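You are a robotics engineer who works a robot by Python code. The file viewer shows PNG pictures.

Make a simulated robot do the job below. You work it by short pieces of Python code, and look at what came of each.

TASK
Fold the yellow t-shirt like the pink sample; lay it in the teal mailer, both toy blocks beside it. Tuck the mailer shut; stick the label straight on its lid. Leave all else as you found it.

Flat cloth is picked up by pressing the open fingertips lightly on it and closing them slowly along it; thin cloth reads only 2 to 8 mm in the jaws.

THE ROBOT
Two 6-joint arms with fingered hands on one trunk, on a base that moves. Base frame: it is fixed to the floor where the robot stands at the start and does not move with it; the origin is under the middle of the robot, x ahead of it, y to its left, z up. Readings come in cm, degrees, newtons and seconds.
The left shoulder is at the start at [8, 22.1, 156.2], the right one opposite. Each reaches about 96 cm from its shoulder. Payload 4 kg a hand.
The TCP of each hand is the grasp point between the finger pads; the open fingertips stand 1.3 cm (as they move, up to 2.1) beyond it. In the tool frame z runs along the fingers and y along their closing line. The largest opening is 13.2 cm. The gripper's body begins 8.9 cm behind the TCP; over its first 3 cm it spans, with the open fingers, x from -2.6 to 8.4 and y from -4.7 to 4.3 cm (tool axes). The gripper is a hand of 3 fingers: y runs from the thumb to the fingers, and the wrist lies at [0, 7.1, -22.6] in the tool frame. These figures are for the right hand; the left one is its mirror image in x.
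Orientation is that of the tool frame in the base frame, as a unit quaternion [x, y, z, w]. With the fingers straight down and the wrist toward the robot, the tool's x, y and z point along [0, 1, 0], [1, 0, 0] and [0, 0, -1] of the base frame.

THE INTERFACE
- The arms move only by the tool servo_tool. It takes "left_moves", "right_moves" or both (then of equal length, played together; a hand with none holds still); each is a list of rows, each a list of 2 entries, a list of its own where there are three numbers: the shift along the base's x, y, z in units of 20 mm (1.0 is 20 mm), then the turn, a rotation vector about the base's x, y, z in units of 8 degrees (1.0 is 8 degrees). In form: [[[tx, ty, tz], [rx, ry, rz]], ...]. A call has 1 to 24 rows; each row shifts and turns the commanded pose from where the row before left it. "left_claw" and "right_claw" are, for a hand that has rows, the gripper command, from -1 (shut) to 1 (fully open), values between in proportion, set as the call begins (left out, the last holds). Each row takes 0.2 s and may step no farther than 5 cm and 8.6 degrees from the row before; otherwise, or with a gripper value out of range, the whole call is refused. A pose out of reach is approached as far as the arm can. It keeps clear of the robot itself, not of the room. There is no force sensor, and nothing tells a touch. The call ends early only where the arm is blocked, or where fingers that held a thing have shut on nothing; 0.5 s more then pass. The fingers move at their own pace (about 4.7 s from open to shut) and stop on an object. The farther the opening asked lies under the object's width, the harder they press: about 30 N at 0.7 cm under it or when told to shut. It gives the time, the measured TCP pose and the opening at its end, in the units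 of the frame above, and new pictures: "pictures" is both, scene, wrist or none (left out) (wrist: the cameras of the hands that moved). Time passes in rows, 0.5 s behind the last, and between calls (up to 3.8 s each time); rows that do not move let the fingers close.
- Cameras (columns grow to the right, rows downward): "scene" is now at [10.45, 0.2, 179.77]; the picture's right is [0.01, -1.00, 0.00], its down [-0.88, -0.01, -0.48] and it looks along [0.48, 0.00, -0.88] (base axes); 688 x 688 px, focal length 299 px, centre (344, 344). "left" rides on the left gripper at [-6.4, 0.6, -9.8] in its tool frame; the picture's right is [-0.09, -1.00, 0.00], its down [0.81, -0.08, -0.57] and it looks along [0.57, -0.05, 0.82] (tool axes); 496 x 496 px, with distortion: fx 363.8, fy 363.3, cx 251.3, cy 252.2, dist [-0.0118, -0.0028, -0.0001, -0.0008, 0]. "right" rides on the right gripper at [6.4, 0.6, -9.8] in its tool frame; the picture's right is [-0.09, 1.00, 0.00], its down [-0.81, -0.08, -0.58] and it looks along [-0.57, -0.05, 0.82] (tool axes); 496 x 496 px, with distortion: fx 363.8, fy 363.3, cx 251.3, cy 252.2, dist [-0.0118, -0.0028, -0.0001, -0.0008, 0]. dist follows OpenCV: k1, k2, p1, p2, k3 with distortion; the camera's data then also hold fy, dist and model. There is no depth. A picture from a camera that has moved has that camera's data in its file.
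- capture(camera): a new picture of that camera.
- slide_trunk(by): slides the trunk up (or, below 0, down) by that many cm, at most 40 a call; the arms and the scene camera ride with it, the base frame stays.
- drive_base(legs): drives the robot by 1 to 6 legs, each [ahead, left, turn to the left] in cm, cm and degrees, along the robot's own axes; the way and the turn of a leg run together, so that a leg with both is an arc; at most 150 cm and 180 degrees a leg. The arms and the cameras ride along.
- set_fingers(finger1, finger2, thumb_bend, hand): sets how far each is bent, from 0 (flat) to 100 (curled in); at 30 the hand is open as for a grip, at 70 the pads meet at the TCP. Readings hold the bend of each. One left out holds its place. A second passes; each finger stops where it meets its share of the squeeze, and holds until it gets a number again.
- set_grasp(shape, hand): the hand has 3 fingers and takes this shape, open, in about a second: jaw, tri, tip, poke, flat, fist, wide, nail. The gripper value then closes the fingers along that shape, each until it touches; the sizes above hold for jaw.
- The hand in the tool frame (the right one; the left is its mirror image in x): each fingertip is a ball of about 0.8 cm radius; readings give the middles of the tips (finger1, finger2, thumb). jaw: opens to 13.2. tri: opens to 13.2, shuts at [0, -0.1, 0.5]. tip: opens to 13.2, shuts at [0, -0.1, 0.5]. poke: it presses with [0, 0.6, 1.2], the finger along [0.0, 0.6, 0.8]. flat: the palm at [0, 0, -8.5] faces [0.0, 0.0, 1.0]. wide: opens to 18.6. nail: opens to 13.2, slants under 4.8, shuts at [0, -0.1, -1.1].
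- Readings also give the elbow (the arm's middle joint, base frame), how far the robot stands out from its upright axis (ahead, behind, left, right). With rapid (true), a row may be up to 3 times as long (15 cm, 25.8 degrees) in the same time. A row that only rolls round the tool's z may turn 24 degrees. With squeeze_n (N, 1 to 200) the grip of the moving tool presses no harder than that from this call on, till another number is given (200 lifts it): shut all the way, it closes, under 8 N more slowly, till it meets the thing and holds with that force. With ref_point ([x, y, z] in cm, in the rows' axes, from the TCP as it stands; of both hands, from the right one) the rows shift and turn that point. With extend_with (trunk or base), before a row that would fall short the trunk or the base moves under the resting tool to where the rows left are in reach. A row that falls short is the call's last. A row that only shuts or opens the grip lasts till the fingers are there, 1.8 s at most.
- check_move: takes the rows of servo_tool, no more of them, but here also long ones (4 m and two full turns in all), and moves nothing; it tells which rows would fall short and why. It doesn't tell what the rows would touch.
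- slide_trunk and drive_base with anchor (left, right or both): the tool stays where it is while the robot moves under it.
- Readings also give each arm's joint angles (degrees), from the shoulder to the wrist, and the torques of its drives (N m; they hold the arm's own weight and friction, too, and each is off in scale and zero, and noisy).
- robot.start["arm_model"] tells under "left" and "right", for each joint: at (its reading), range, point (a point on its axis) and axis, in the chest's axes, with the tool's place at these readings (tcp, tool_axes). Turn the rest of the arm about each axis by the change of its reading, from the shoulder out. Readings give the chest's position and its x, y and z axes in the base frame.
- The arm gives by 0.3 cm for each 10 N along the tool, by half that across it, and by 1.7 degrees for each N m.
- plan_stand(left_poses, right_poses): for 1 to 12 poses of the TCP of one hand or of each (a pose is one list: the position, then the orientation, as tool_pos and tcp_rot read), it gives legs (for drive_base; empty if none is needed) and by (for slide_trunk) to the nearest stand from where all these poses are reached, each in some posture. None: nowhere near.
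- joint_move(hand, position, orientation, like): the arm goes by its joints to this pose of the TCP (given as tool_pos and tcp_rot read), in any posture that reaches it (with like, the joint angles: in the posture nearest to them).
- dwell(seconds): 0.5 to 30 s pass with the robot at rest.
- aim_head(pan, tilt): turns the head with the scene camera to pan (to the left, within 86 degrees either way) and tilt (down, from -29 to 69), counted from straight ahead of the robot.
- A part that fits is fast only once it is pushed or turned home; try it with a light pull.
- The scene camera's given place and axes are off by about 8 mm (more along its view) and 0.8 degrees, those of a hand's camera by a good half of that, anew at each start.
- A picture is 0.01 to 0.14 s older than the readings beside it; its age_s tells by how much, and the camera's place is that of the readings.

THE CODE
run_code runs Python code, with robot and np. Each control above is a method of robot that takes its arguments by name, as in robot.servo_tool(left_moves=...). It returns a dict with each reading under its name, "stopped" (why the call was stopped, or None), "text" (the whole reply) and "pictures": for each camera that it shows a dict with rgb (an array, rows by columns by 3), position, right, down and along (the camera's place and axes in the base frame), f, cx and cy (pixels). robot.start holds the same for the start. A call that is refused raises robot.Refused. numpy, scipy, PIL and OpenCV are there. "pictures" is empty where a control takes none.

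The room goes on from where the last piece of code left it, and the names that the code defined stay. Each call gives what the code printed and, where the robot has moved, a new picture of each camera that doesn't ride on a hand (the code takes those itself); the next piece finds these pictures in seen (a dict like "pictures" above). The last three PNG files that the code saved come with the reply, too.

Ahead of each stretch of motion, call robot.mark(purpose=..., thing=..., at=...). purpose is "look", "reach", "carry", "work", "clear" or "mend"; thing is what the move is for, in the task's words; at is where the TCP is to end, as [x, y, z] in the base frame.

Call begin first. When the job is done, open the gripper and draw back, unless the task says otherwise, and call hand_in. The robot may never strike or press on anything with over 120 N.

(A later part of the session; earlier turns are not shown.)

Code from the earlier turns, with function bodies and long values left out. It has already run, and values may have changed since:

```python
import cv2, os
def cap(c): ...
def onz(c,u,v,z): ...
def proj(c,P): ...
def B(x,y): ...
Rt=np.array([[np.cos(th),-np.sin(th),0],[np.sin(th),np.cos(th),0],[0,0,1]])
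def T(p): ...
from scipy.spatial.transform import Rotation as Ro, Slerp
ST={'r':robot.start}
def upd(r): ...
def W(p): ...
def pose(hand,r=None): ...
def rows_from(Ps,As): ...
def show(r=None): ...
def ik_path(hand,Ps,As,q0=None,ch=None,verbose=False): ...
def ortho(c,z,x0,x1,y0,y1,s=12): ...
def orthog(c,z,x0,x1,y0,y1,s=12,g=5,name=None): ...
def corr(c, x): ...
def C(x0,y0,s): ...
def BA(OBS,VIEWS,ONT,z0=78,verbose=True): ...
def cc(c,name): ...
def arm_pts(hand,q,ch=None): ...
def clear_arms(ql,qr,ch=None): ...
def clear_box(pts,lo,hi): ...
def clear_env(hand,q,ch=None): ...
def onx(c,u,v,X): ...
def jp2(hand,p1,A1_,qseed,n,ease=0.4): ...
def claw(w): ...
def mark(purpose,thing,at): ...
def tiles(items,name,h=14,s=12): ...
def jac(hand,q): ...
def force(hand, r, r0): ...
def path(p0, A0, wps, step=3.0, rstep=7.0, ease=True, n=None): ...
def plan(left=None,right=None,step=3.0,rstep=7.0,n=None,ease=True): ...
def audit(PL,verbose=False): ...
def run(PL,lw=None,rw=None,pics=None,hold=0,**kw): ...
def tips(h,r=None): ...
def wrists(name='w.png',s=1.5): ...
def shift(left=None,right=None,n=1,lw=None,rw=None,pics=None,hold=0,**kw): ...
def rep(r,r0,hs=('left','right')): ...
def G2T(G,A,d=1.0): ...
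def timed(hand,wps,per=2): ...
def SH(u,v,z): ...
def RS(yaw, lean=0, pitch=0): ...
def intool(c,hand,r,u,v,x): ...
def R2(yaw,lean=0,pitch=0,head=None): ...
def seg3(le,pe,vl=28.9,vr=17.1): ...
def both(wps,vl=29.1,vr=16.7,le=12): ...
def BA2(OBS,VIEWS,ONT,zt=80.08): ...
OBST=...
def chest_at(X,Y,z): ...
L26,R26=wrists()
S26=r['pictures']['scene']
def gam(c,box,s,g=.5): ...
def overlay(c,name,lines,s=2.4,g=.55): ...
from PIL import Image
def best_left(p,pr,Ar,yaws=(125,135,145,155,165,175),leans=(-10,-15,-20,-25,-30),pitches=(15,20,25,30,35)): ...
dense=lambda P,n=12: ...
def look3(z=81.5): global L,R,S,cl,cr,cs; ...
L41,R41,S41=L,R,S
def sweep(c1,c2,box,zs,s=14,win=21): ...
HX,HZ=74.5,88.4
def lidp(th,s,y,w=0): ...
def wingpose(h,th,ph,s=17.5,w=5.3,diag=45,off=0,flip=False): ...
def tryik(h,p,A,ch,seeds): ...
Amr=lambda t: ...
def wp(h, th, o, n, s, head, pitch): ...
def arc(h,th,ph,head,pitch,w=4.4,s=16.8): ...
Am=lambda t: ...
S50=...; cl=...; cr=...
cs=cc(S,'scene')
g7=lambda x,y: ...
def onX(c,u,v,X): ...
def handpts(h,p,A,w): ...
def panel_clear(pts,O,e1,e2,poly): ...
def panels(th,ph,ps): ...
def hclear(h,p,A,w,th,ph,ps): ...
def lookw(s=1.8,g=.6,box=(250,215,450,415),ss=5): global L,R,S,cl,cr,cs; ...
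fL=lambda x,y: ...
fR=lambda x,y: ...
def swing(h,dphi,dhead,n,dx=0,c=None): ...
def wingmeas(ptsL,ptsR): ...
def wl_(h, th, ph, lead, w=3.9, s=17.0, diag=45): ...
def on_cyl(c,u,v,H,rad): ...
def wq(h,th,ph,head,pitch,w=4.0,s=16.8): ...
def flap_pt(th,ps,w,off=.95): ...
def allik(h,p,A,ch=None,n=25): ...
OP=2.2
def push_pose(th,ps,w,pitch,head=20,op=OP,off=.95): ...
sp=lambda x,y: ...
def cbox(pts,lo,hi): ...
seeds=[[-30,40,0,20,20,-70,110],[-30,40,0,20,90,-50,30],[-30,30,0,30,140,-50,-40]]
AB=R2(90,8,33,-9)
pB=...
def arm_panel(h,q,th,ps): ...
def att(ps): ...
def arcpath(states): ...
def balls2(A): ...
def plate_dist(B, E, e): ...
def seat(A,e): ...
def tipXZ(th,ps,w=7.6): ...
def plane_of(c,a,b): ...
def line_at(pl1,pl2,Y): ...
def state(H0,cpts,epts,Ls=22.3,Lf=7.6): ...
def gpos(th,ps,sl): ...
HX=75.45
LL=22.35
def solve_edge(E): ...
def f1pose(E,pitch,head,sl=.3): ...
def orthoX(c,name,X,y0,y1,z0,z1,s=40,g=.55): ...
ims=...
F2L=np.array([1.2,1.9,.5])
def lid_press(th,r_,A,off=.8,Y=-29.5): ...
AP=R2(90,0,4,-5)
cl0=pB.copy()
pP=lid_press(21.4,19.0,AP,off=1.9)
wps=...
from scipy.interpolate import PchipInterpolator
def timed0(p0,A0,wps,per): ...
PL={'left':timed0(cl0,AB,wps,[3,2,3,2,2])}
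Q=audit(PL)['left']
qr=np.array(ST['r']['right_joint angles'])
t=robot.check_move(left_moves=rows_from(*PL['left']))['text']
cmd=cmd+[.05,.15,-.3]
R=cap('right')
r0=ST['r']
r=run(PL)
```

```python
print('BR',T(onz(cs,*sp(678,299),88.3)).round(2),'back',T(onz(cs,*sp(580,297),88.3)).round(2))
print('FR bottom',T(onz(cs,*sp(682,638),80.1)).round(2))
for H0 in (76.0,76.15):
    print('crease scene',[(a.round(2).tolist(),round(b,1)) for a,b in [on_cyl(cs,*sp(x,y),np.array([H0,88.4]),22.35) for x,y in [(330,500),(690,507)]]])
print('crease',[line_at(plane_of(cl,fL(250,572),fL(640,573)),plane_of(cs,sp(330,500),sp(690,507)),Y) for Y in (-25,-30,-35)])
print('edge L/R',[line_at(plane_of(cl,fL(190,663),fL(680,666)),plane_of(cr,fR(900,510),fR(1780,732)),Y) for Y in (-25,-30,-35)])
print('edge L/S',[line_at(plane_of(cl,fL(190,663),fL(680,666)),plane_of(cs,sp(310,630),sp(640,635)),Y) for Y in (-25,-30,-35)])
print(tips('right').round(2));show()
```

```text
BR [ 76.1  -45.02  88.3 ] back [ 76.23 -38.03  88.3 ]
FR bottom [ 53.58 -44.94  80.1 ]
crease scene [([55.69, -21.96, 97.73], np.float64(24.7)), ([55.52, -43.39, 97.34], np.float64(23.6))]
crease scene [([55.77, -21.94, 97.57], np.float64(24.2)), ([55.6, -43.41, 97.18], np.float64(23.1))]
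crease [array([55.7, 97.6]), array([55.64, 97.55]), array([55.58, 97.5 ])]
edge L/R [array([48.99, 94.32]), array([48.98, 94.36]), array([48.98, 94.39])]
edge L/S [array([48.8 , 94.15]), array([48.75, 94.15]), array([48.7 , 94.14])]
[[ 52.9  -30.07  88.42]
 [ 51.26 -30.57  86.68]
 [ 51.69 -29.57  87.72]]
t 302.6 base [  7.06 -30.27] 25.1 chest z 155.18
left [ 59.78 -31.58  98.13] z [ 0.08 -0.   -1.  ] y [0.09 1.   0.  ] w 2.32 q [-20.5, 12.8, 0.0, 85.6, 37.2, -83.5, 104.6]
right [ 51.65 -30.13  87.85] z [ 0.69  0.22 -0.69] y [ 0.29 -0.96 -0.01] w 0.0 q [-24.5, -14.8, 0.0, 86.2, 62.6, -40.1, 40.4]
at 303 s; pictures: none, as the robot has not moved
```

```python
HX=76.05;HXs={'left':76.2,'right':75.9};YC={'left':-17.3,'right':-43.9};YM=-30.6
OBST.update({'wallL':([53.7,-17.0,80],[76.4,-15.9,88.3]),'wallR':([53.5,-45.1,80],[76.2,-44,88.3]),'wallF':([53.6,-45.1,80],[53.9,-15.9,88.3]),'wallB':([76.0,-45.1,80],[76.35,-15.9,88.4])})
WO=7.5;hh=WO/2+.8
def crease(th): return np.array([HX-LL*np.cos(np.radians(th)),HZ+LL*np.sin(np.radians(th))])
def span_pose(th,ps,w,gap,Y=-31.0,off=.8,head=0):
    # thumb ball on the flap at w; fingertips 'gap' above the lid
    c=crease(th);e=np.radians(ps-th);t=np.radians(th)
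    tb=c-w*np.array([np.cos(e),np.sin(e)])+off*np.array([-np.sin(e),np.cos(e)])
    n=np.array([np.sin(t),np.cos(t)])
    def f(p):
        y=np.array([np.cos(p),np.sin(p)]);z=np.array([np.sin(p),-np.cos(p)])
        return (tb+2*hh*y+.1*z-c)@n-.8-gap
    from scipy.optimize import brentq
    p=brentq(f,-.5,1.2);A=R2(0,0,np.degrees(p),head)
    return np.array([tb[0],Y,tb[1]])-A@np.array([0,-hh,.4]),A,np.degrees(p)
S_=[(24.2,50,5.9,1.0),(24,62,5.8,1.0),(23.5,75,5.7,.8),(23,88,5.6,.6),(22.3,98,5.55,.4),(22,105,5.5,.2),(18,101,5.5,0)]
for bx in (13,16,19):
    ch=chest_at(bx,-30.27,155.18);print('base',bx)
    qs=[]
    for s in S_:
        p,A,pt=span_pose(*s);q,e=tryik('right',p,A,ch,[[-30,0,0,90,0,-90,30]]);qs.append(q)
        if s in (S_[0],S_[3],S_[5],S_[6]):print(' ',s,p.round(1),round(pt),q.round(),round(e,2),hclear('right',p,A,WO,s[0],90,s[1]) if bx==13 else '')
    for ln,pt,hd in [(0,10,-7),(5,20,-9)]:
        A=R2(90,ln,pt,hd)
        for X in np.arange(74,82,.05):
            p=np.array([X,-28.5,86.0]);c=cbox(handpts('left',p,A,OP),*OBST['wallB'])
            if c.min()>-.2:break
        q,e=tryik('left',p,A,ch,seeds);print('  left',pt,p.round(1),q.round(),round(e,2),c[:30].min().round(1),c[30:45].min().round(1),'arms',min(round(clear_arms(q,qq,ch),1) for qq in qs))
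```

```text
base 13
  (24.2, 50, 5.9, 1.0) [ 54.3 -31.   97.4] 16 [ -33.    1.    0.   98.   14. -115.   38.] 2.56 {'lid': (0.8, 5.2, 8.4), 'tuck': (2.0, -0.0, 8.3), 'box': 7.4}
  (23, 88, 5.6, 0.6) [ 56.2 -31.   94.9] 28 [ -34.   -1.    0.   98.    7. -107.   36.] 0.0 {'lid': (0.4, 4.8, 5.8), 'tuck': (3.9, -0.0, 5.7), 'box': 3.5}
  (22, 105, 5.5, 0.2) [ 57.8 -31.   93.7] 24 [ -32.    3.    0.   92.    9. -108.   34.] 0.0 {'lid': (0.0, 3.8, 4.3), 'tuck': (5.1, -0.0, 4.2), 'box': 2.3}
  (18, 101, 5.5, 0) [ 57.2 -31.   92.4] 27 [ -33.    1.    0.   92.    7. -104.   34.] 0.0 {'lid': (-0.2, 4.1, 4.5), 'tuck': (5.1, -0.0, 4.3), 'box': 0.9}
  left 10 [ 78.3 -28.5  86. ] [-13.  44.   0.  12.  51. -53.  62.] 0.82 -0.2 0.1 arms 4.2
  left 20 [ 78.8 -28.5  86. ] [-15.  33.   0.  32.  45. -50.  65.] 0.0 -0.1 -0.2 arms 2.4
base 16
  (24.2, 50, 5.9, 1.0) [ 54.3 -31.   97.4] 16 [ -36.   -3.    0.  102.   15. -115.   40.] 2.45 
  (23, 88, 5.6, 0.6) [ 56.2 -31.   94.9] 28 [ -37.   -4.    0.  102.    8. -107.   39.] 0.0 
  (22, 105, 5.5, 0.2) [ 57.8 -31.   93.7] 24 [ -35.   -1.    0.   96.    9. -108.   36.] 0.0 
  (18, 101, 5.5, 0) [ 57.2 -31.   92.4] 27 [ -36.   -3.    0.   96.    8. -104.   37.] 0.0 
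  left 10 [ 78.3 -28.5  86. ] [-14.  32.   0.  34.  46. -60.  72.] 0.0 -0.2 0.1 arms 3.8
  left 20 [ 78.8 -28.5  86. ] [-16.  24.   0.  46.  41. -54.  71.] 0.0 -0.1 -0.2 arms 2.8
base 19
  (24.2, 50, 5.9, 1.0) [ 54.3 -31.   97.4] 16 [ -38.   -6.    0.  106.   16. -115.   44.] 2.18 
  (23, 88, 5.6, 0.6) [ 56.2 -31.   94.9] 28 [ -40.   -8.    0.  105.    8. -107.   42.] 0.0 
  (22, 105, 5.5, 0.2) [ 57.8 -31.   93.7] 24 [ -37.   -4.    0.  100.   10. -108.   39.] 0.0 
  (18, 101, 5.5, 0) [ 57.2 -31.   92.4] 27 [ -39.   -6.    0.   99.    8. -103.   40.] 0.0 
  left 10 [ 78.3 -28.5  86. ] [-15.  24.   0.  48.  44. -64.  77.] 0.0 -0.2 0.1 arms 4.1
  left 20 [ 78.8 -28.5  86. ] [-17.  18.   0.  56.  39. -56.  75.] 0.0 -0.1 -0.2 arms 3.3
at 303 s; pictures: none, as the robot has not moved
```

```python
ch=chest_at(18,-30.27,155.18)
for hd in (0,-10,-18):
  for s in [(24.2,50,5.9,1.6),(22,105,5.5,.2)]:
    p,A,pt=span_pose(*s,head=hd);q,e=tryik('right',p,A,ch,[[-30,0,0,90,0,-90,30]]);print(hd,p.round(1),round(pt),q.round(),round(e,2),hclear('right',p,A,WO,s[0],90,s[1]))
AS0=R2(0,0,23,-12)
p0,A0=pose('right')
wr=[((45.5,-30.5,88.6),A0),((41.3,-31,93.5),R2(-62,0,38,8)),((41,-31.5,99.5),R2(-28,0,29,-3)),((42.8,-31.8,102.5),AS0)]
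PLr=timed('right',wr,[3,4,4,4])
AB2=R2(90,0,11,-7)
PLl=timed('left',[((68.6,-28.5,99),AB2)],[7]);PLl=(PLl[0]+[PLl[0][-1]]*8,PLl[1]+[PLl[1][-1]]*8)
PL={'left':PLl,'right':PLr}
Q=audit(PL)
for i,(p,A,q) in enumerate(zip(*PLr,Q['right'])): print(i,p.round(1),q.round(),hclear('right',p,A,min(WO,.56*i),24.2,90,50))
print(min(hclear('left',p,A,OP,24.2,90,50).get('lid',(9,))[0] for p,A in zip(*PLl)))
t=robot.check_move(left_moves=rows_from(*PL['left']),right_moves=rows_from(*PL['right']))['text'];print(t[:60])
```

```text
0 [ 54.1 -31.   97.7] 21 [ -39.   -7.    0.  108.   13. -115.   43.] 0.79 {'lid': (1.4, 5.2, 9.0), 'tuck': (2.0, -0.0, 8.9), 'box': 7.4}
0 [ 57.8 -31.   93.7] 24 [ -36.   -3.    0.   99.   10. -108.   38.] 0.0 {'lid': (0.0, 3.8, 4.3), 'tuck': (5.1, -0.0, 4.2), 'box': 2.3}
-10 [ 54.  -31.7  97.7] 21 [ -38.   -6.    0.  109.   15. -115.   53.] 0.0 {'lid': (1.3, 5.2, 9.0), 'tuck': (1.7, -0.0, 8.8), 'box': 7.4}
-10 [ 57.8 -31.7  93.7] 24 [ -36.   -3.    0.   99.   12. -106.   48.] 0.0 {'lid': (-0.1, 3.8, 4.3), 'tuck': (5.0, -0.0, 4.2), 'box': 2.3}
-18 [ 53.9 -32.3  97.7] 21 [ -38.   -7.    0.  109.   17. -113.   61.] 0.0 {'lid': (1.1, 5.2, 8.8), 'tuck': (1.3, -0.0, 8.7), 'box': 7.4}
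-18 [ 57.6 -32.2  93.7] 24 [ -36.   -3.    0.   99.   13. -105.   56.] 0.0 {'lid': (-0.2, 3.7, 4.3), 'tuck': (4.8, -0.0, 4.2), 'box': 2.3}
left n 15 ikerr 0.0 qend [-14.  22.   0.  73.  39. -81.  92.] maxdq 2.0 env {'wallL': 13.9, 'wallR': 14.0, 'wallF': 9.7, 'wallB': 11.1, 'shelf': 22.0}
right n 15 ikerr 2.1 qend [ -40.   -8.    0.  117.   14. -115.   58.] maxdq 12.0 env {'wallL': 11.5, 'wallR': 9.0, 'wallF': 0.1, 'wallB': 22.5, 'shelf': 47.2}
arms 6.2
0 [ 51.6 -30.1  87.8] [-24. -14.   0.  86.  63. -40.  40.] {'tuck': (-0.3, 2.2, 1.9), 'box': -0.2}
1 [ 49.3 -30.3  88. ] [-27. -18.   0.  88.  63. -38.  41.] {'tuck': (1.2, 3.9, 4.2), 'box': 2.1}
2 [ 47.2 -30.4  88.2] [-29. -20.   0.  91.  63. -36.  42.] {'tuck': (2.4, 5.2, 5.6), 'box': 4.1}
3 [ 45.5 -30.5  88.6] [-31. -23.   0.  93.  62. -35.  44.] {'tuck': (3.4, 6.0, 7.0), 'box': 5.7}
4 [ 44.1 -30.6  89.3] [-33. -24.   0.  98.  50. -38.  54.] {'tuck': (3.7, 6.6, 8.4), 'box': 7.1}
5 [ 42.8 -30.7  90.6] [-36. -25.   0. 103.  40. -42.  62.] {'tuck': (4.0, 7.2, 10.1), 'box': 8.6}
6 [ 41.8 -30.9  92.1] [-38. -26.   0. 107.  31. -49.  69.] {'box': 9.9}
7 [ 41.3 -31.   93.5] [-40. -25.   0. 111.  25. -56.  73.] {'box': 10.9}
8 [ 41.2 -31.1  95. ] [-40. -24.   0. 114.  23. -66.  73.] {'box': 11.7}
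9 [ 41.1 -31.3  96.7] [-40. -22.   0. 117.  21. -77.  72.] {'box': 12.8}
10 [ 41.  -31.4  98.3] [-40. -19.   0. 119.  19. -87.  71.] {'box': 13.8}
11 [ 41.  -31.5  99.5] [-41. -16.   0. 120.  18. -96.  70.] {'box': 14.7}
12 [ 41.1 -31.6 100.5] [ -41.  -14.    0.  120.   18. -103.   68.] {'box': 15.3}
13 [ 41.5 -31.7 101.3] [ -40.  -12.    0.  119.   17. -109.   65.] {'box': 15.7}
14 [ 42.1 -31.7 102. ] [ -40.   -9.    0.  118.   16. -115.   61.] {'box': 15.9}
15 [ 42.8 -31.8 102.5] [ -40.   -8.    0.  117.   14. -115.   58.] {'box': 15.9}
0.3
right hand would fall short: row 15 (row 15: joint 5 at its
at 303 s; pictures: scene
```

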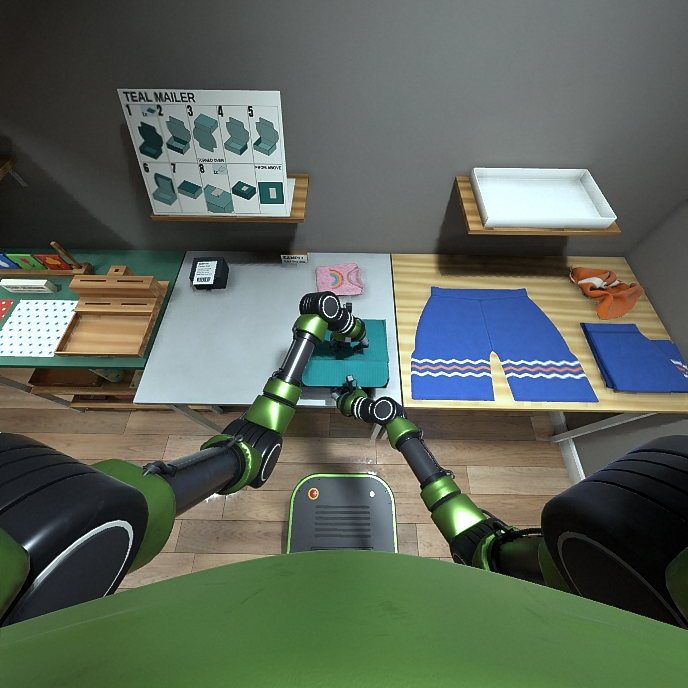

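```python
AS0=R2(0,0,29,-12)
wr=[((45.5,-30.5,88.6),A0),((41.3,-31,93.5),R2(-62,0,40,8)),((41,-31.5,98.5),R2(-28,0,33,-3)),((42.4,-31.8,100.5),AS0)]
PLr=timed('right',wr,[3,4,4,3])
PLl=timed('left',[((68.6,-28.5,99),AB2)],[7]);PLl=(PLl[0]+[PLl[0][-1]]*7,PLl[1]+[PLl[1][-1]]*7)
PL={'left':PLl,'right':PLr}
Q=audit(PL)
t=robot.check_move(left_moves=rows_from(*PL['left']),right_moves=rows_from(*PL['right']))['text'];print(t[:60])
if t.startswith('every row'):
    mark('mend','tuck flap of the teal mailer',wr[-1][0])
    r=run(PL,rw=WO);show()
    lookw(1.8,.6,(250,260,450,440),5)
    print(tips('right').round(2),tips('left').round(2))
```

```text
left n 14 ikerr 0.0 qend [-14.  22.   0.  73.  39. -81.  92.] maxdq 2.0 env {'wallL': 13.9, 'wallR': 14.0, 'wallF': 9.7, 'wallB': 11.1, 'shelf': 22.0}
right n 14 ikerr 0.0 qend [ -43.   -9.    0.  116.   10. -113.   58.] maxdq 12.0 env {'wallL': 11.5, 'wallR': 9.0, 'wallF': 0.1, 'wallB': 22.5, 'shelf': 47.2}
arms 5.4
every row is in reach
left fingertips at the last pose, as n
t 306.9 base [  7.06 -30.27] 25.1 chest z 155.18
left [ 68.33 -28.45  98.48] z [ 0.18 -0.03 -0.98] y [ 0.12  0.99 -0.  ] w 2.24 q [-14.3, 21.0, 0.0, 74.1, 38.9, -80.8, 92.4]
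right [ 42.75 -31.77 100.6 ] z [ 0.47 -0.11 -0.87] y [ 0.86 -0.18  0.48] w 7.44 q [-43.5, -9.3, 0.0, 116.1, 9.4, -113.2, 58.7]
[[ 47.13 -31.46 102.26]
 [ 46.55 -33.87 102.35]
 [ 38.97 -31.    98.  ]] [[ 69.84 -26.83  98.17]
 [ 67.54 -26.41  97.77]
 [ 68.13 -30.45  98.17]]
at 307 s; pictures: scene, w.png, s.png
```

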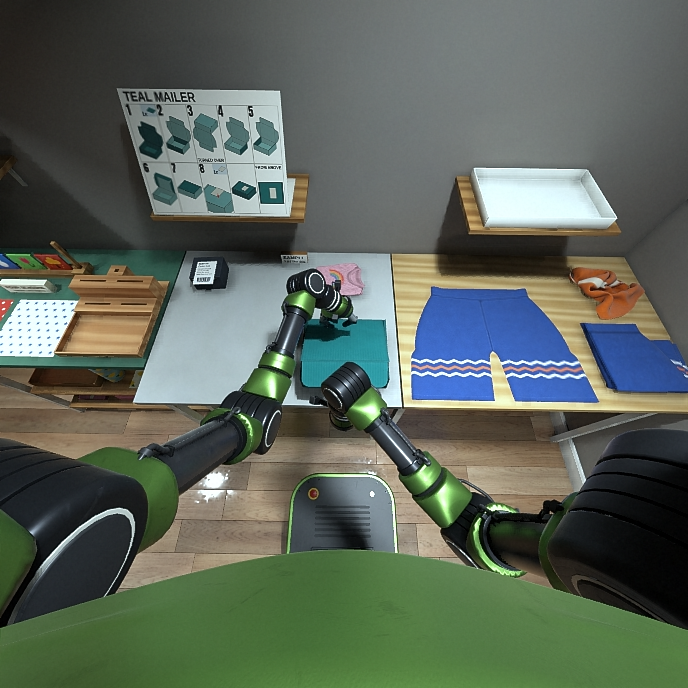

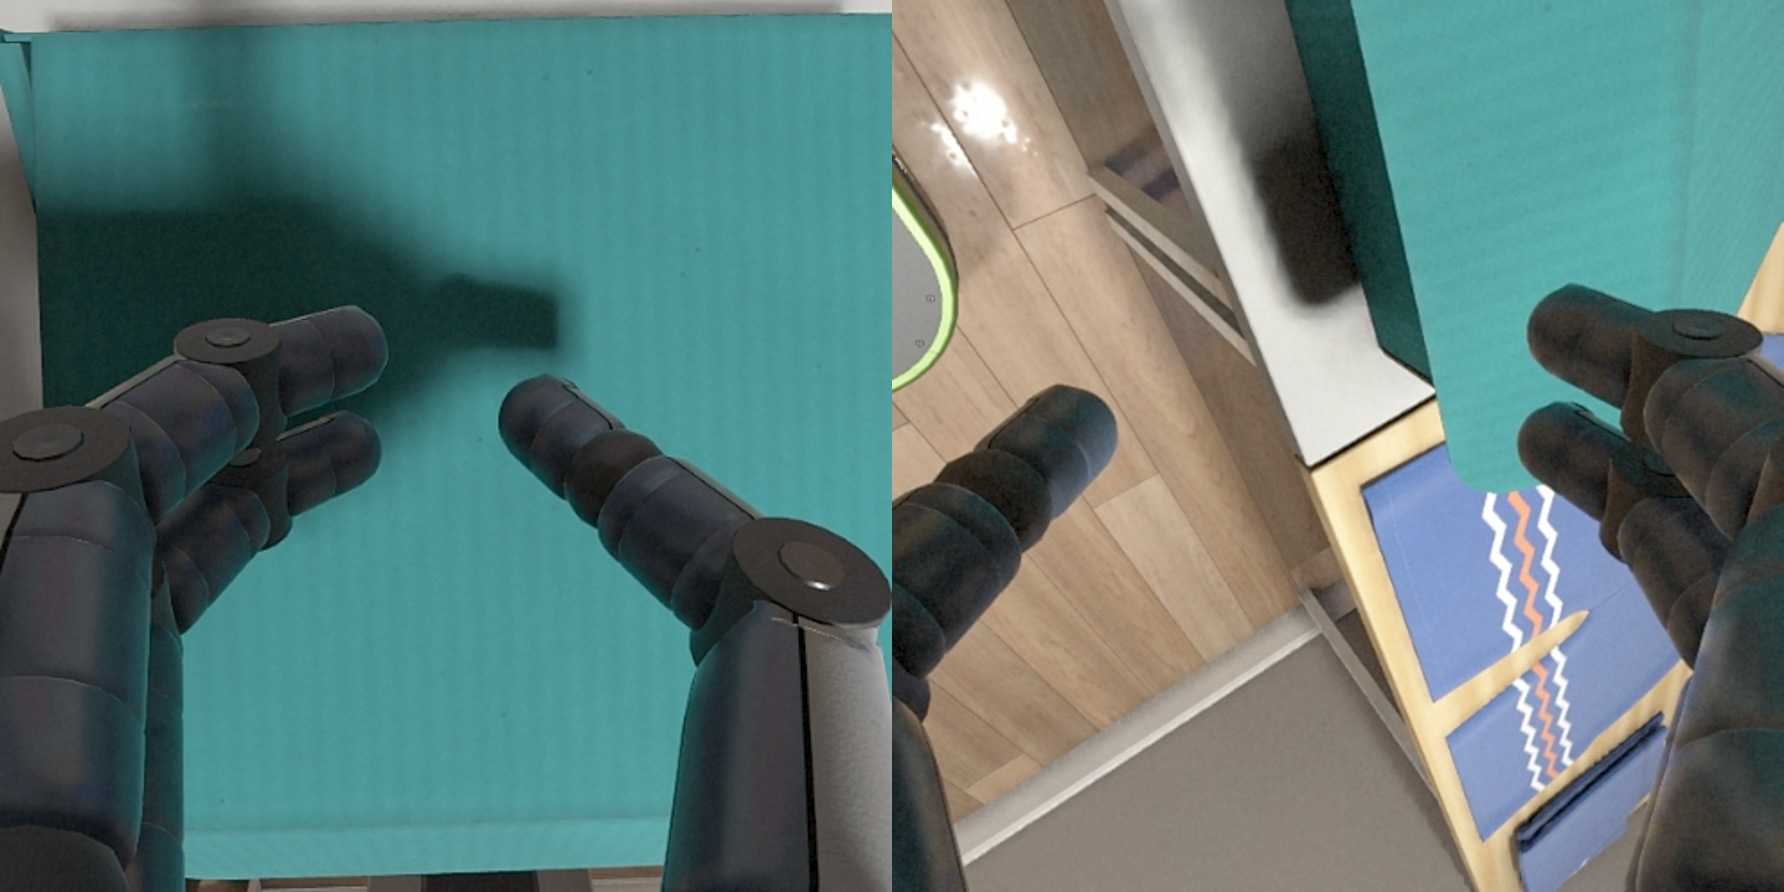

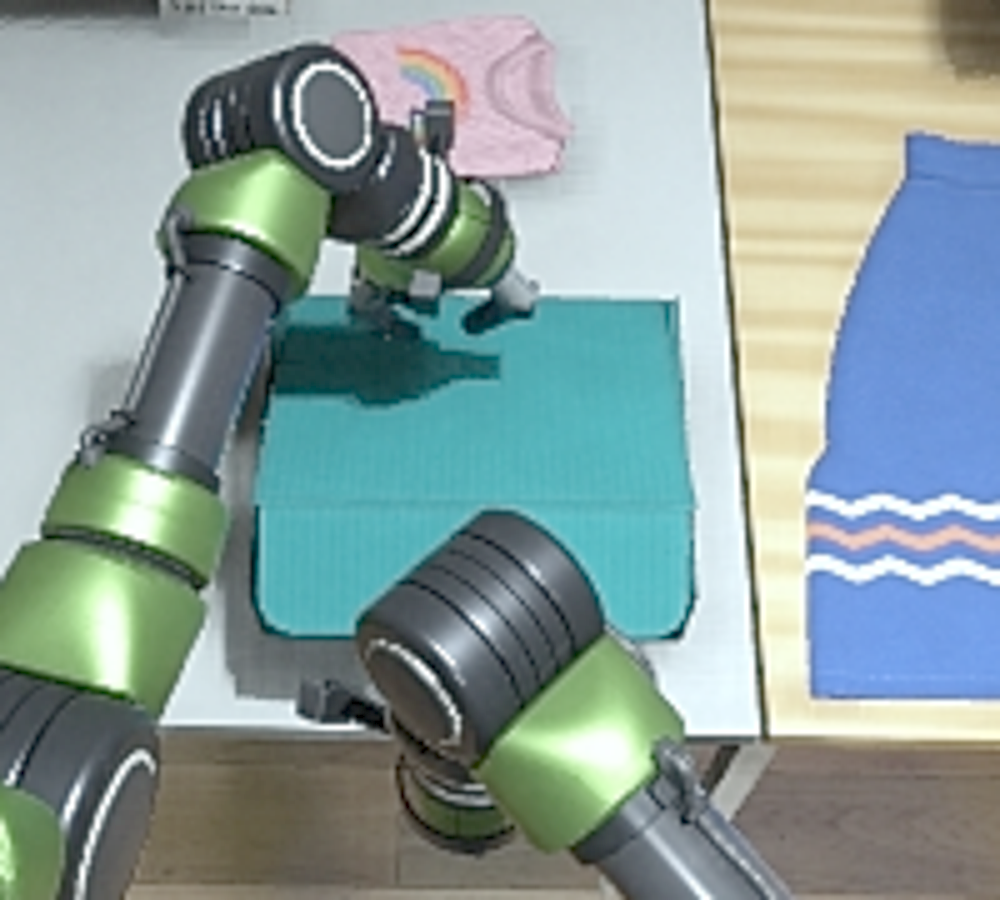

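```python
mark('mend','tuck flap of the teal mailer',(53.7,-31.8,100.6))
r=upd(robot.drive_base(legs=[[11,0,0]]));show()
lookw(1.8,.6,(240,290,440,470),5)
print(tips('right').round(2),tips('left').round(2))
```

```text
t 309.1 base [ 17.41 -30.23] 25.2 chest z 155.18
left [ 78.87 -28.49  98.55] z [ 0.18 -0.03 -0.98] y [ 0.12  0.99 -0.  ] w 2.24 q [-14.3, 20.9, 0.0, 74.1, 38.9, -80.8, 92.4]
right [ 53.3  -31.8  100.66] z [ 0.47 -0.11 -0.87] y [ 0.86 -0.18  0.49] w 7.44 q [-43.6, -9.3, 0.0, 116.2, 9.3, -113.2, 58.7]
[[ 57.67 -31.49 102.33]
 [ 57.1  -33.9  102.43]
 [ 49.53 -31.04  98.05]] [[ 80.38 -26.88  98.24]
 [ 78.09 -26.44  97.84]
 [ 78.67 -30.49  98.24]]
at 309 s; pictures: scene, w.png, s.png
```

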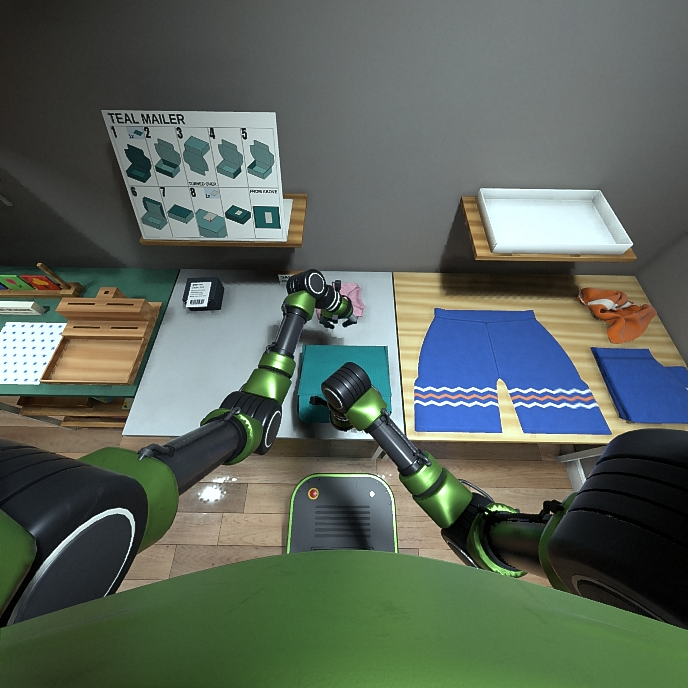

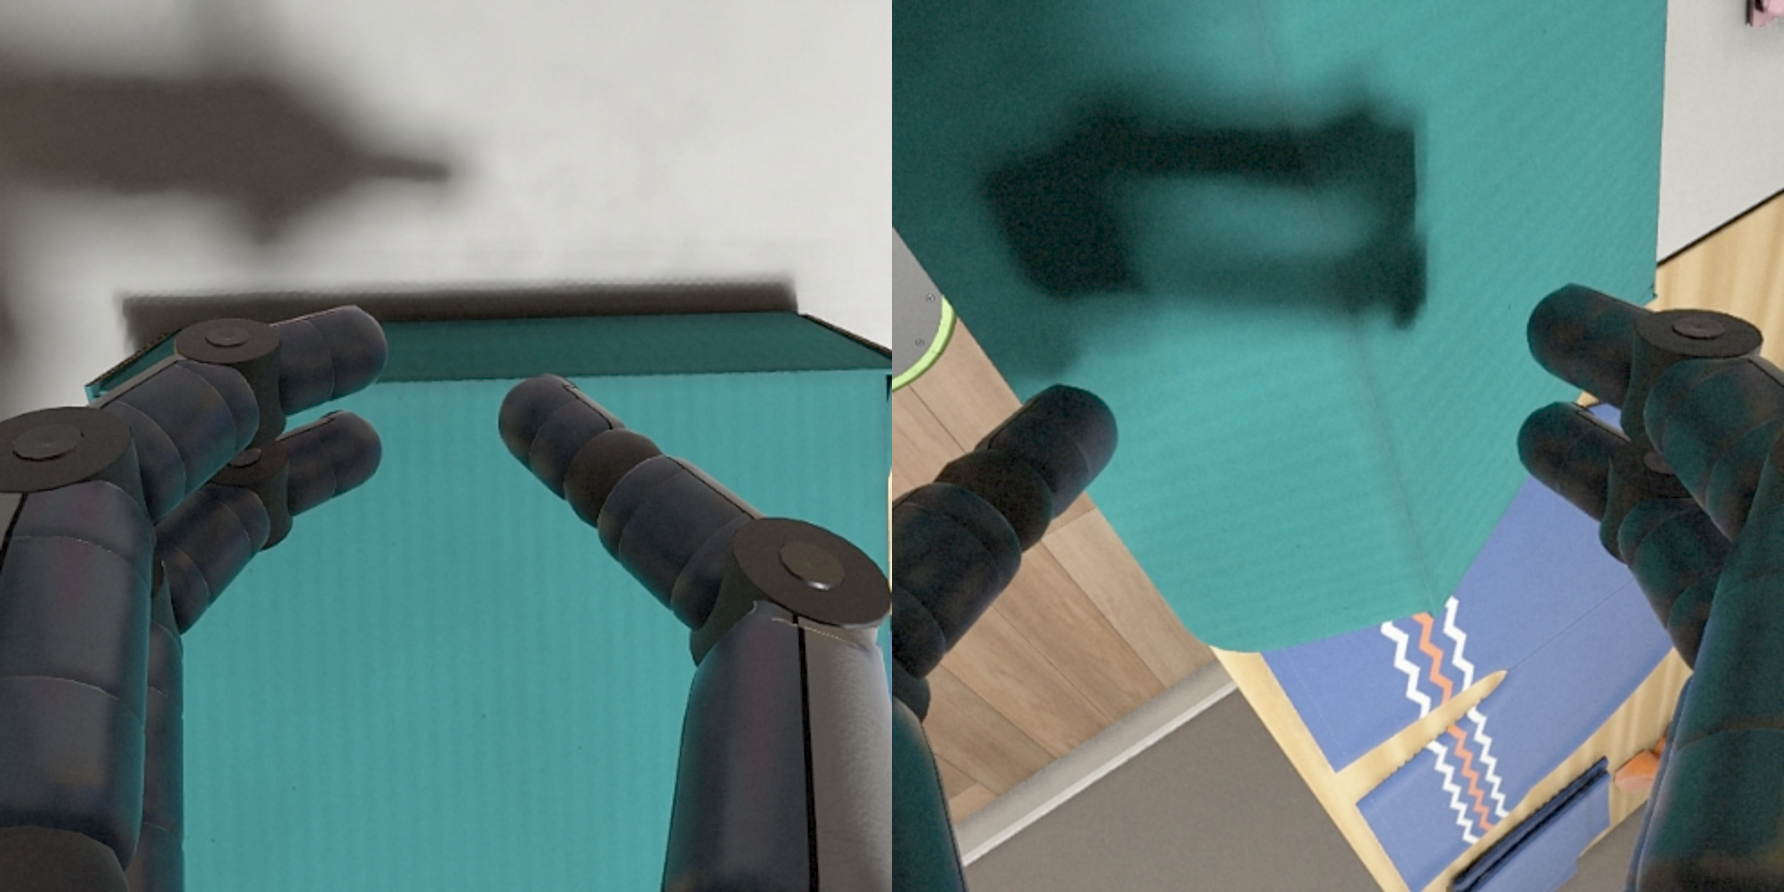

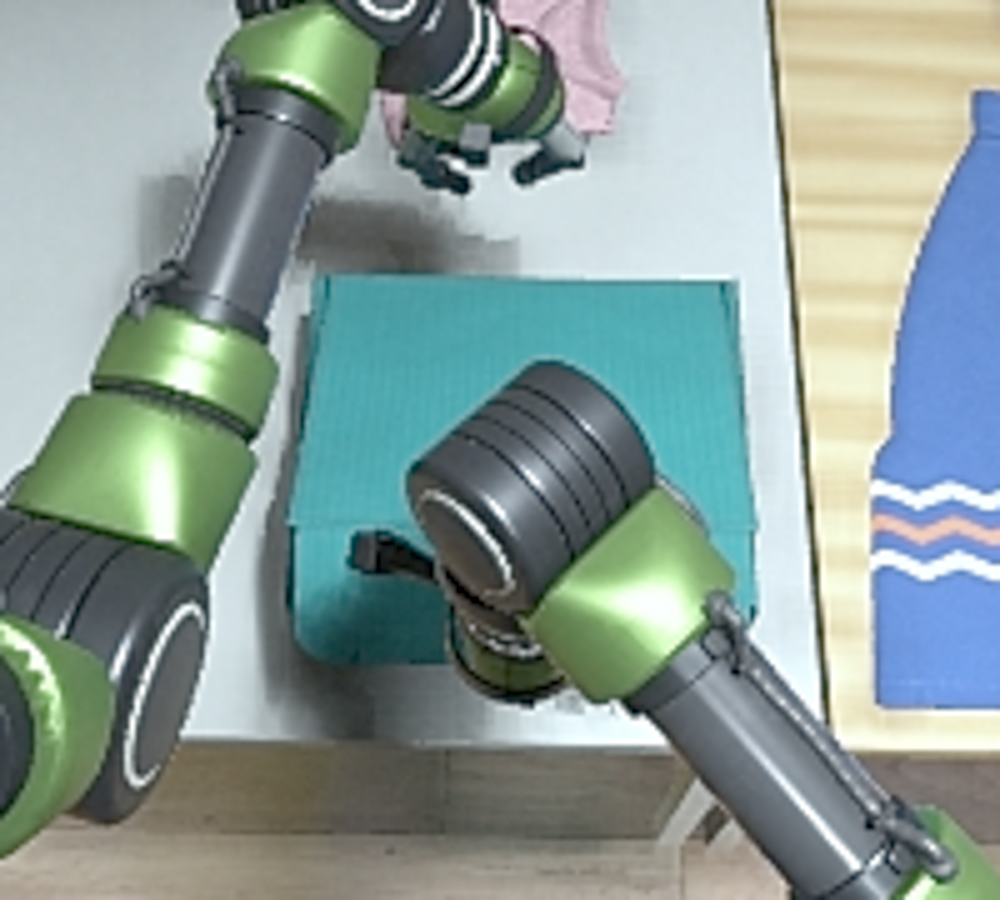

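```python
sp=lambda x,y:(240+x/5-.5,290+y/5-.5)
print('back top (left cam)',[T(onz(cl,*fL(x,y),88.35)).round(2) for x,y in [(86,386),(400,381),(650,375),(880,369)]])
print('back bottom',[T(onz(cl,*fL(x,y),80.1)).round(2) for x,y in [(400,322),(600,318),(800,313)]])
print('scene back',[T(onz(cs,*sp(x,y),88.3)).round(2) for x,y in [(315,275),(738,280)]])
print('crease',[line_at(plane_of(cr,fR(1290,120),fR(1436,610)),plane_of(cs,sp(290,524),sp(758,530)),Y) for Y in (-25,-30,-35,-43)])
print('crease cyl',[(a.round(2).tolist(),round(b,1)) for a,b in [on_cyl(cr,*fR(x,y),np.array([76.05,88.4]),22.35) for x,y in [(1290,120),(1352,320),(1436,610)]]],[(a.round(2).tolist(),round(b,1)) for a,b in [on_cyl(cs,*sp(x,y),np.array([76.05,88.4]),22.35) for x,y in [(290,524),(758,530)]]])
print('edge',[line_at(plane_of(cr,fR(895,235),fR(1180,620)),plane_of(cs,sp(335,663),sp(720,668)),Y) for Y in (-25,-30)])
print('edge cyl',[on_cyl(cr,*fR(x,y),np.array([55.65,97.55]),7.55)[0].round(2) for x,y in [(895,235),(1010,390),(1180,620)]])
print(ST['r']['right_fingertips'])
Image.fromarray(gam(R,(0,190,160,350),6,.35)).save('z.png')
```

```text
back top (left cam) [array([ 76.66, -16.1 ,  88.35]), array([ 76.47, -26.9 ,  88.35]), array([ 76.41, -35.59,  88.35]), array([ 76.37, -43.73,  88.35])]
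back bottom [array([ 76.62, -26.47,  80.1 ]), array([ 76.53, -35.7 ,  80.1 ]), array([ 76.49, -45.05,  80.1 ])]
scene back [array([ 76.4 , -16.24,  88.3 ]), array([ 76.16, -45.07,  88.3 ])]
crease [array([ 54.12, 101.76]), array([ 54.13, 101.6 ]), array([ 54.14, 101.45]), array([ 54.16, 101.19])]
crease cyl [([55.74, -27.71, 97.72], np.float64(24.6)), ([55.74, -31.89, 97.73], np.float64(24.7)), ([55.65, -43.07, 97.53], np.float64(24.1))] [([55.62, -17.41, 97.47], np.float64(23.9)), ([55.5, -43.75, 97.18], np.float64(23.1))]
edge [array([48.66, 93.98]), array([48.62, 93.98])]
edge cyl [array([ 49.87, -26.11, 102.41]), array([ 49.86, -27.88, 102.4 ]), array([ 49.81, -32.24, 102.34])]
[[1.2, 4.5, 0.58], [-1.28, 4.48, 0.49], [-0.01, -4.63, 0.41]]
at 309 s; pictures: z.png
```

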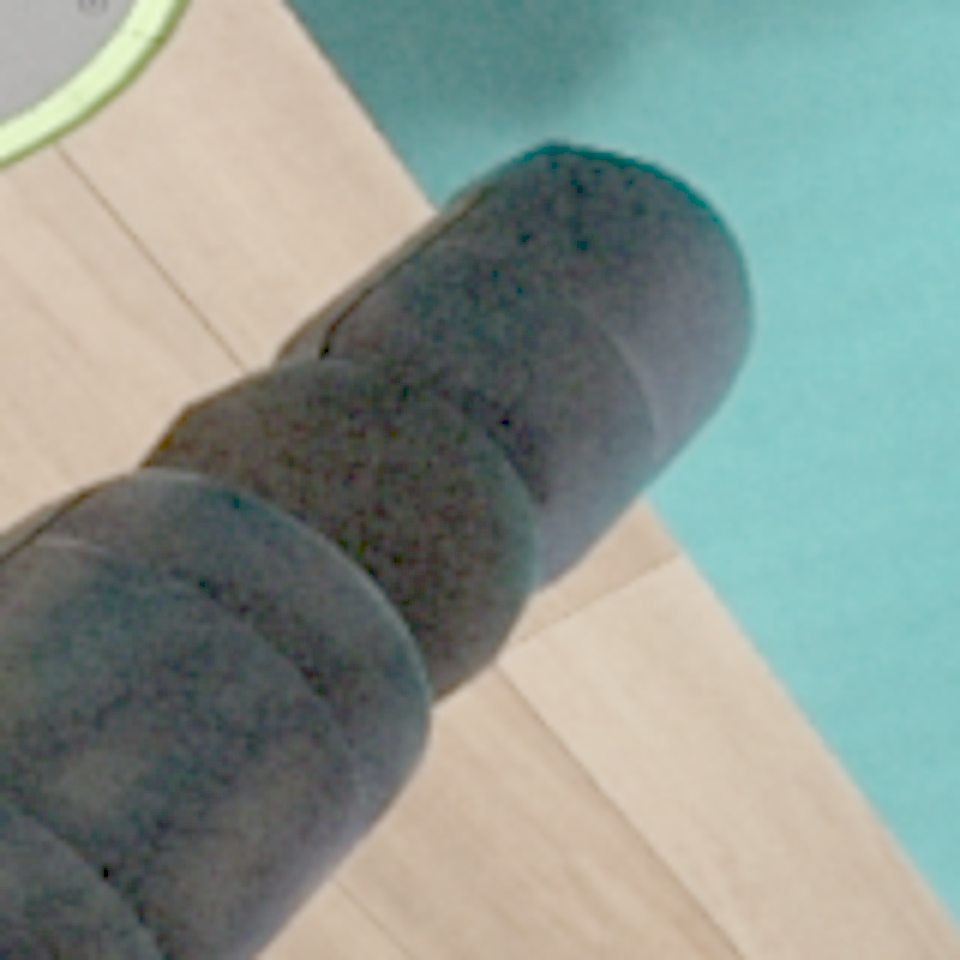

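```python
hh=4.6
TH=np.array([0,-4.63,.41])
def thumb_pose(th,ps,w,pitch,off=.8,sl=0,Y=-31.0):
    c=crease(th);e=np.radians(ps-th)
    tb=c-w*np.array([np.cos(e),np.sin(e)])+off*np.array([-np.sin(e),np.cos(e)])
    A=R2(0,0,pitch,-12);p=np.array([tb[0]+sl,Y,tb[1]])-A@TH
    f=np.array([[1.2,4.5,.55],[-1.28,4.48,.5]])@A.T+p;t=np.radians(th)
    return p,A,((f[:,[0,2]]-[sl,0]-c)@np.array([np.sin(t),np.cos(t)])-.8).round(2)
pB2=np.array([78.35,-28.5,86.0])
PLl=timed('left',[((79.5,-28.5,94),AB2),((79.3,-28.5,87.2),AB2),(pB2,AB2)],[2,3,2])
p0,A0=pose('right')
s0=thumb_pose(24.2,48,6.3,25,off=1.2)
Ps,As=timed('right',[(s0[0],s0[1])],[7])
for th,ps,w,pt,sl in [(24.2,48,6.3,25,0),(24.1,56,6.2,25,.05),(24,64,6.1,25,.12),(23.8,72,6.0,25,.18),(23.5,80,5.85,25,.24),(23.3,88,5.75,25.5,.3),(23,96,5.6,26,.33),(22.7,101,5.55,26.5,.35),(22.5,105,5.5,27,.35)]:
    p,A,g=thumb_pose(th,ps,w,pt,sl=sl);Ps.append(p);As.append(A);print(ps,p.round(2),g)
n=len(Ps)-len(PLl[0])
PL={'left':(PLl[0]+[PLl[0][-1]]*n,PLl[1]+[PLl[1][-1]]*n),'right':(Ps,As)}
Q=audit(PL);print(Q['right'][:,5].round())
print([round(cbox(handpts('left',p,A,OP),[76,-45,80],[76.45,-16,88.4]).min(),1) for p,A in zip(*PLl)])
t=robot.check_move(left_moves=rows_from(*PL['left']),right_moves=rows_from(*PL['right']))['text'];print(t[:60])
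```

```text
48 [ 53.51 -31.84  98.08] [1.9  1.71]
56 [ 53.95 -31.84  97.26] [1.34 1.15]
64 [ 54.5  -31.84  96.51] [0.89 0.7 ]
72 [ 55.12 -31.84  95.81] [0.55 0.36]
80 [ 55.83 -31.84  95.2 ] [0.35 0.16]
88 [ 56.56 -31.83  94.75] [0.29 0.1 ]
96 [ 57.3  -31.83  94.41] [0.37 0.19]
101 [ 57.75 -31.82  94.19] [0.45 0.26]
105 [ 58.09 -31.82  94.07] [0.56 0.38]
left n 16 ikerr 0.0 qend [-14.  27.   0.  43.  45. -62.  75.] maxdq 7.0 env {'wallL': 6.6, 'wallR': 11.1, 'wallF': 19.8, 'wallB': 0.2, 'shelf': 13.1}
right n 16 ikerr 0.0 qend [ -37.   -4.    0.  100.   10. -105.   50.] maxdq 2.0 env {'wallL': 14.1, 'wallR': 11.7, 'wallF': 5.2, 'wallB': 17.0, 'shelf': 36.8}
arms 4.1
[-113. -113. -113. -113. -113. -113. -113. -112. -112. -111. -110. -109.
 -108. -107. -106. -105. -105.]
[np.float64(8.8), np.float64(6.6), np.float64(4.6), np.float64(2.4), np.float64(1.3), np.float64(0.9), np.float64(0.4), np.float64(-0.3)]
every row is in reach
left fingertips at the last pose, as n
at 309 s; pictures: scene
```

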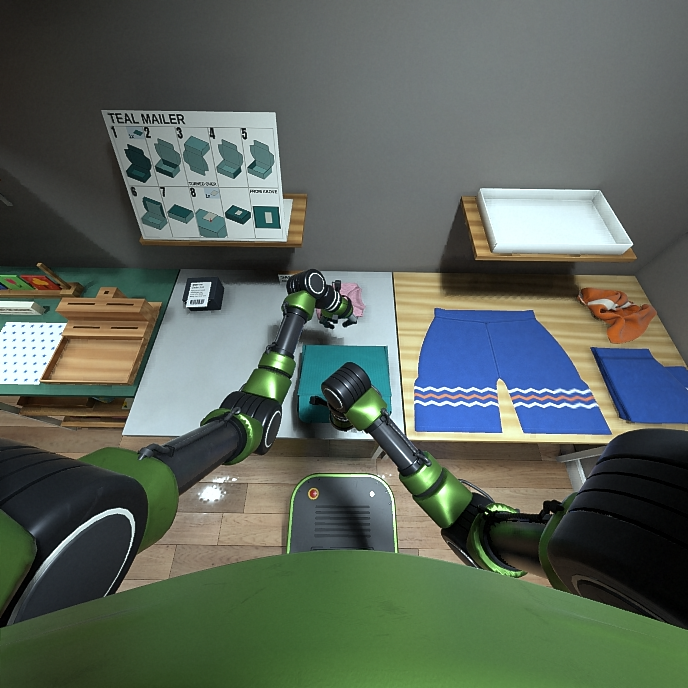

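```python
Ps,As=timed('right',[(s0[0],s0[1])],[7])
for th,ps,w,pt,sl in [(24.2,48,6.3,25,0),(24.2,56,6.2,25.5,.05),(24.1,64,6.1,26,.12),(24,72,6.0,27,.18),(23.8,80,5.9,28,.24)]:
    p,A,g=thumb_pose(th,ps,w,pt,sl=sl);Ps.append(p);As.append(A)
n=len(Ps)-len(PLl[0])
PL={'left':(PLl[0]+[PLl[0][-1]]*n,PLl[1]+[PLl[1][-1]]*n),'right':(Ps,As)}
t=robot.check_move(left_moves=rows_from(*PL['left']),right_moves=rows_from(*PL['right']))['text'];print(t[:60])
if t.startswith('every row'):
    mark('work','tuck flap of the teal mailer',Ps[-1])
    r=run(PL);cmd=Ps[-1];cmdA=As[-1];show();print(cmd.round(2))
    lookw(1.8,.6,(240,290,440,470),5)
    print(tips('right').round(2),tips('left').round(2))
```

```text
every row is in reach
left fingertips at the last pose, as n
t 312.0 base [ 17.42 -30.24] 25.2 chest z 155.18
left [ 78.5  -28.49  85.93] z [ 0.19 -0.02 -0.98] y [ 0.12  0.99 -0.  ] w 2.32 q [-14.5, 25.7, 0.0, 45.0, 44.4, -62.1, 75.3]
right [ 55.82 -31.81  95.47] z [ 0.46 -0.1  -0.88] y [ 0.86 -0.18  0.47] w 7.72 q [-39.8, -7.4, 0.0, 105.8, 9.8, -105.6, 53.7]
[ 55.7  -31.81  95.5 ]
[[ 60.23 -31.52  97.07]
 [ 59.65 -33.94  97.13]
 [ 51.93 -31.03  92.78]] [[ 80.01 -26.88  85.63]
 [ 77.72 -26.45  85.22]
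 [ 78.31 -30.49  85.61]]
at 312 s; pictures: scene, w.png, s.png
```

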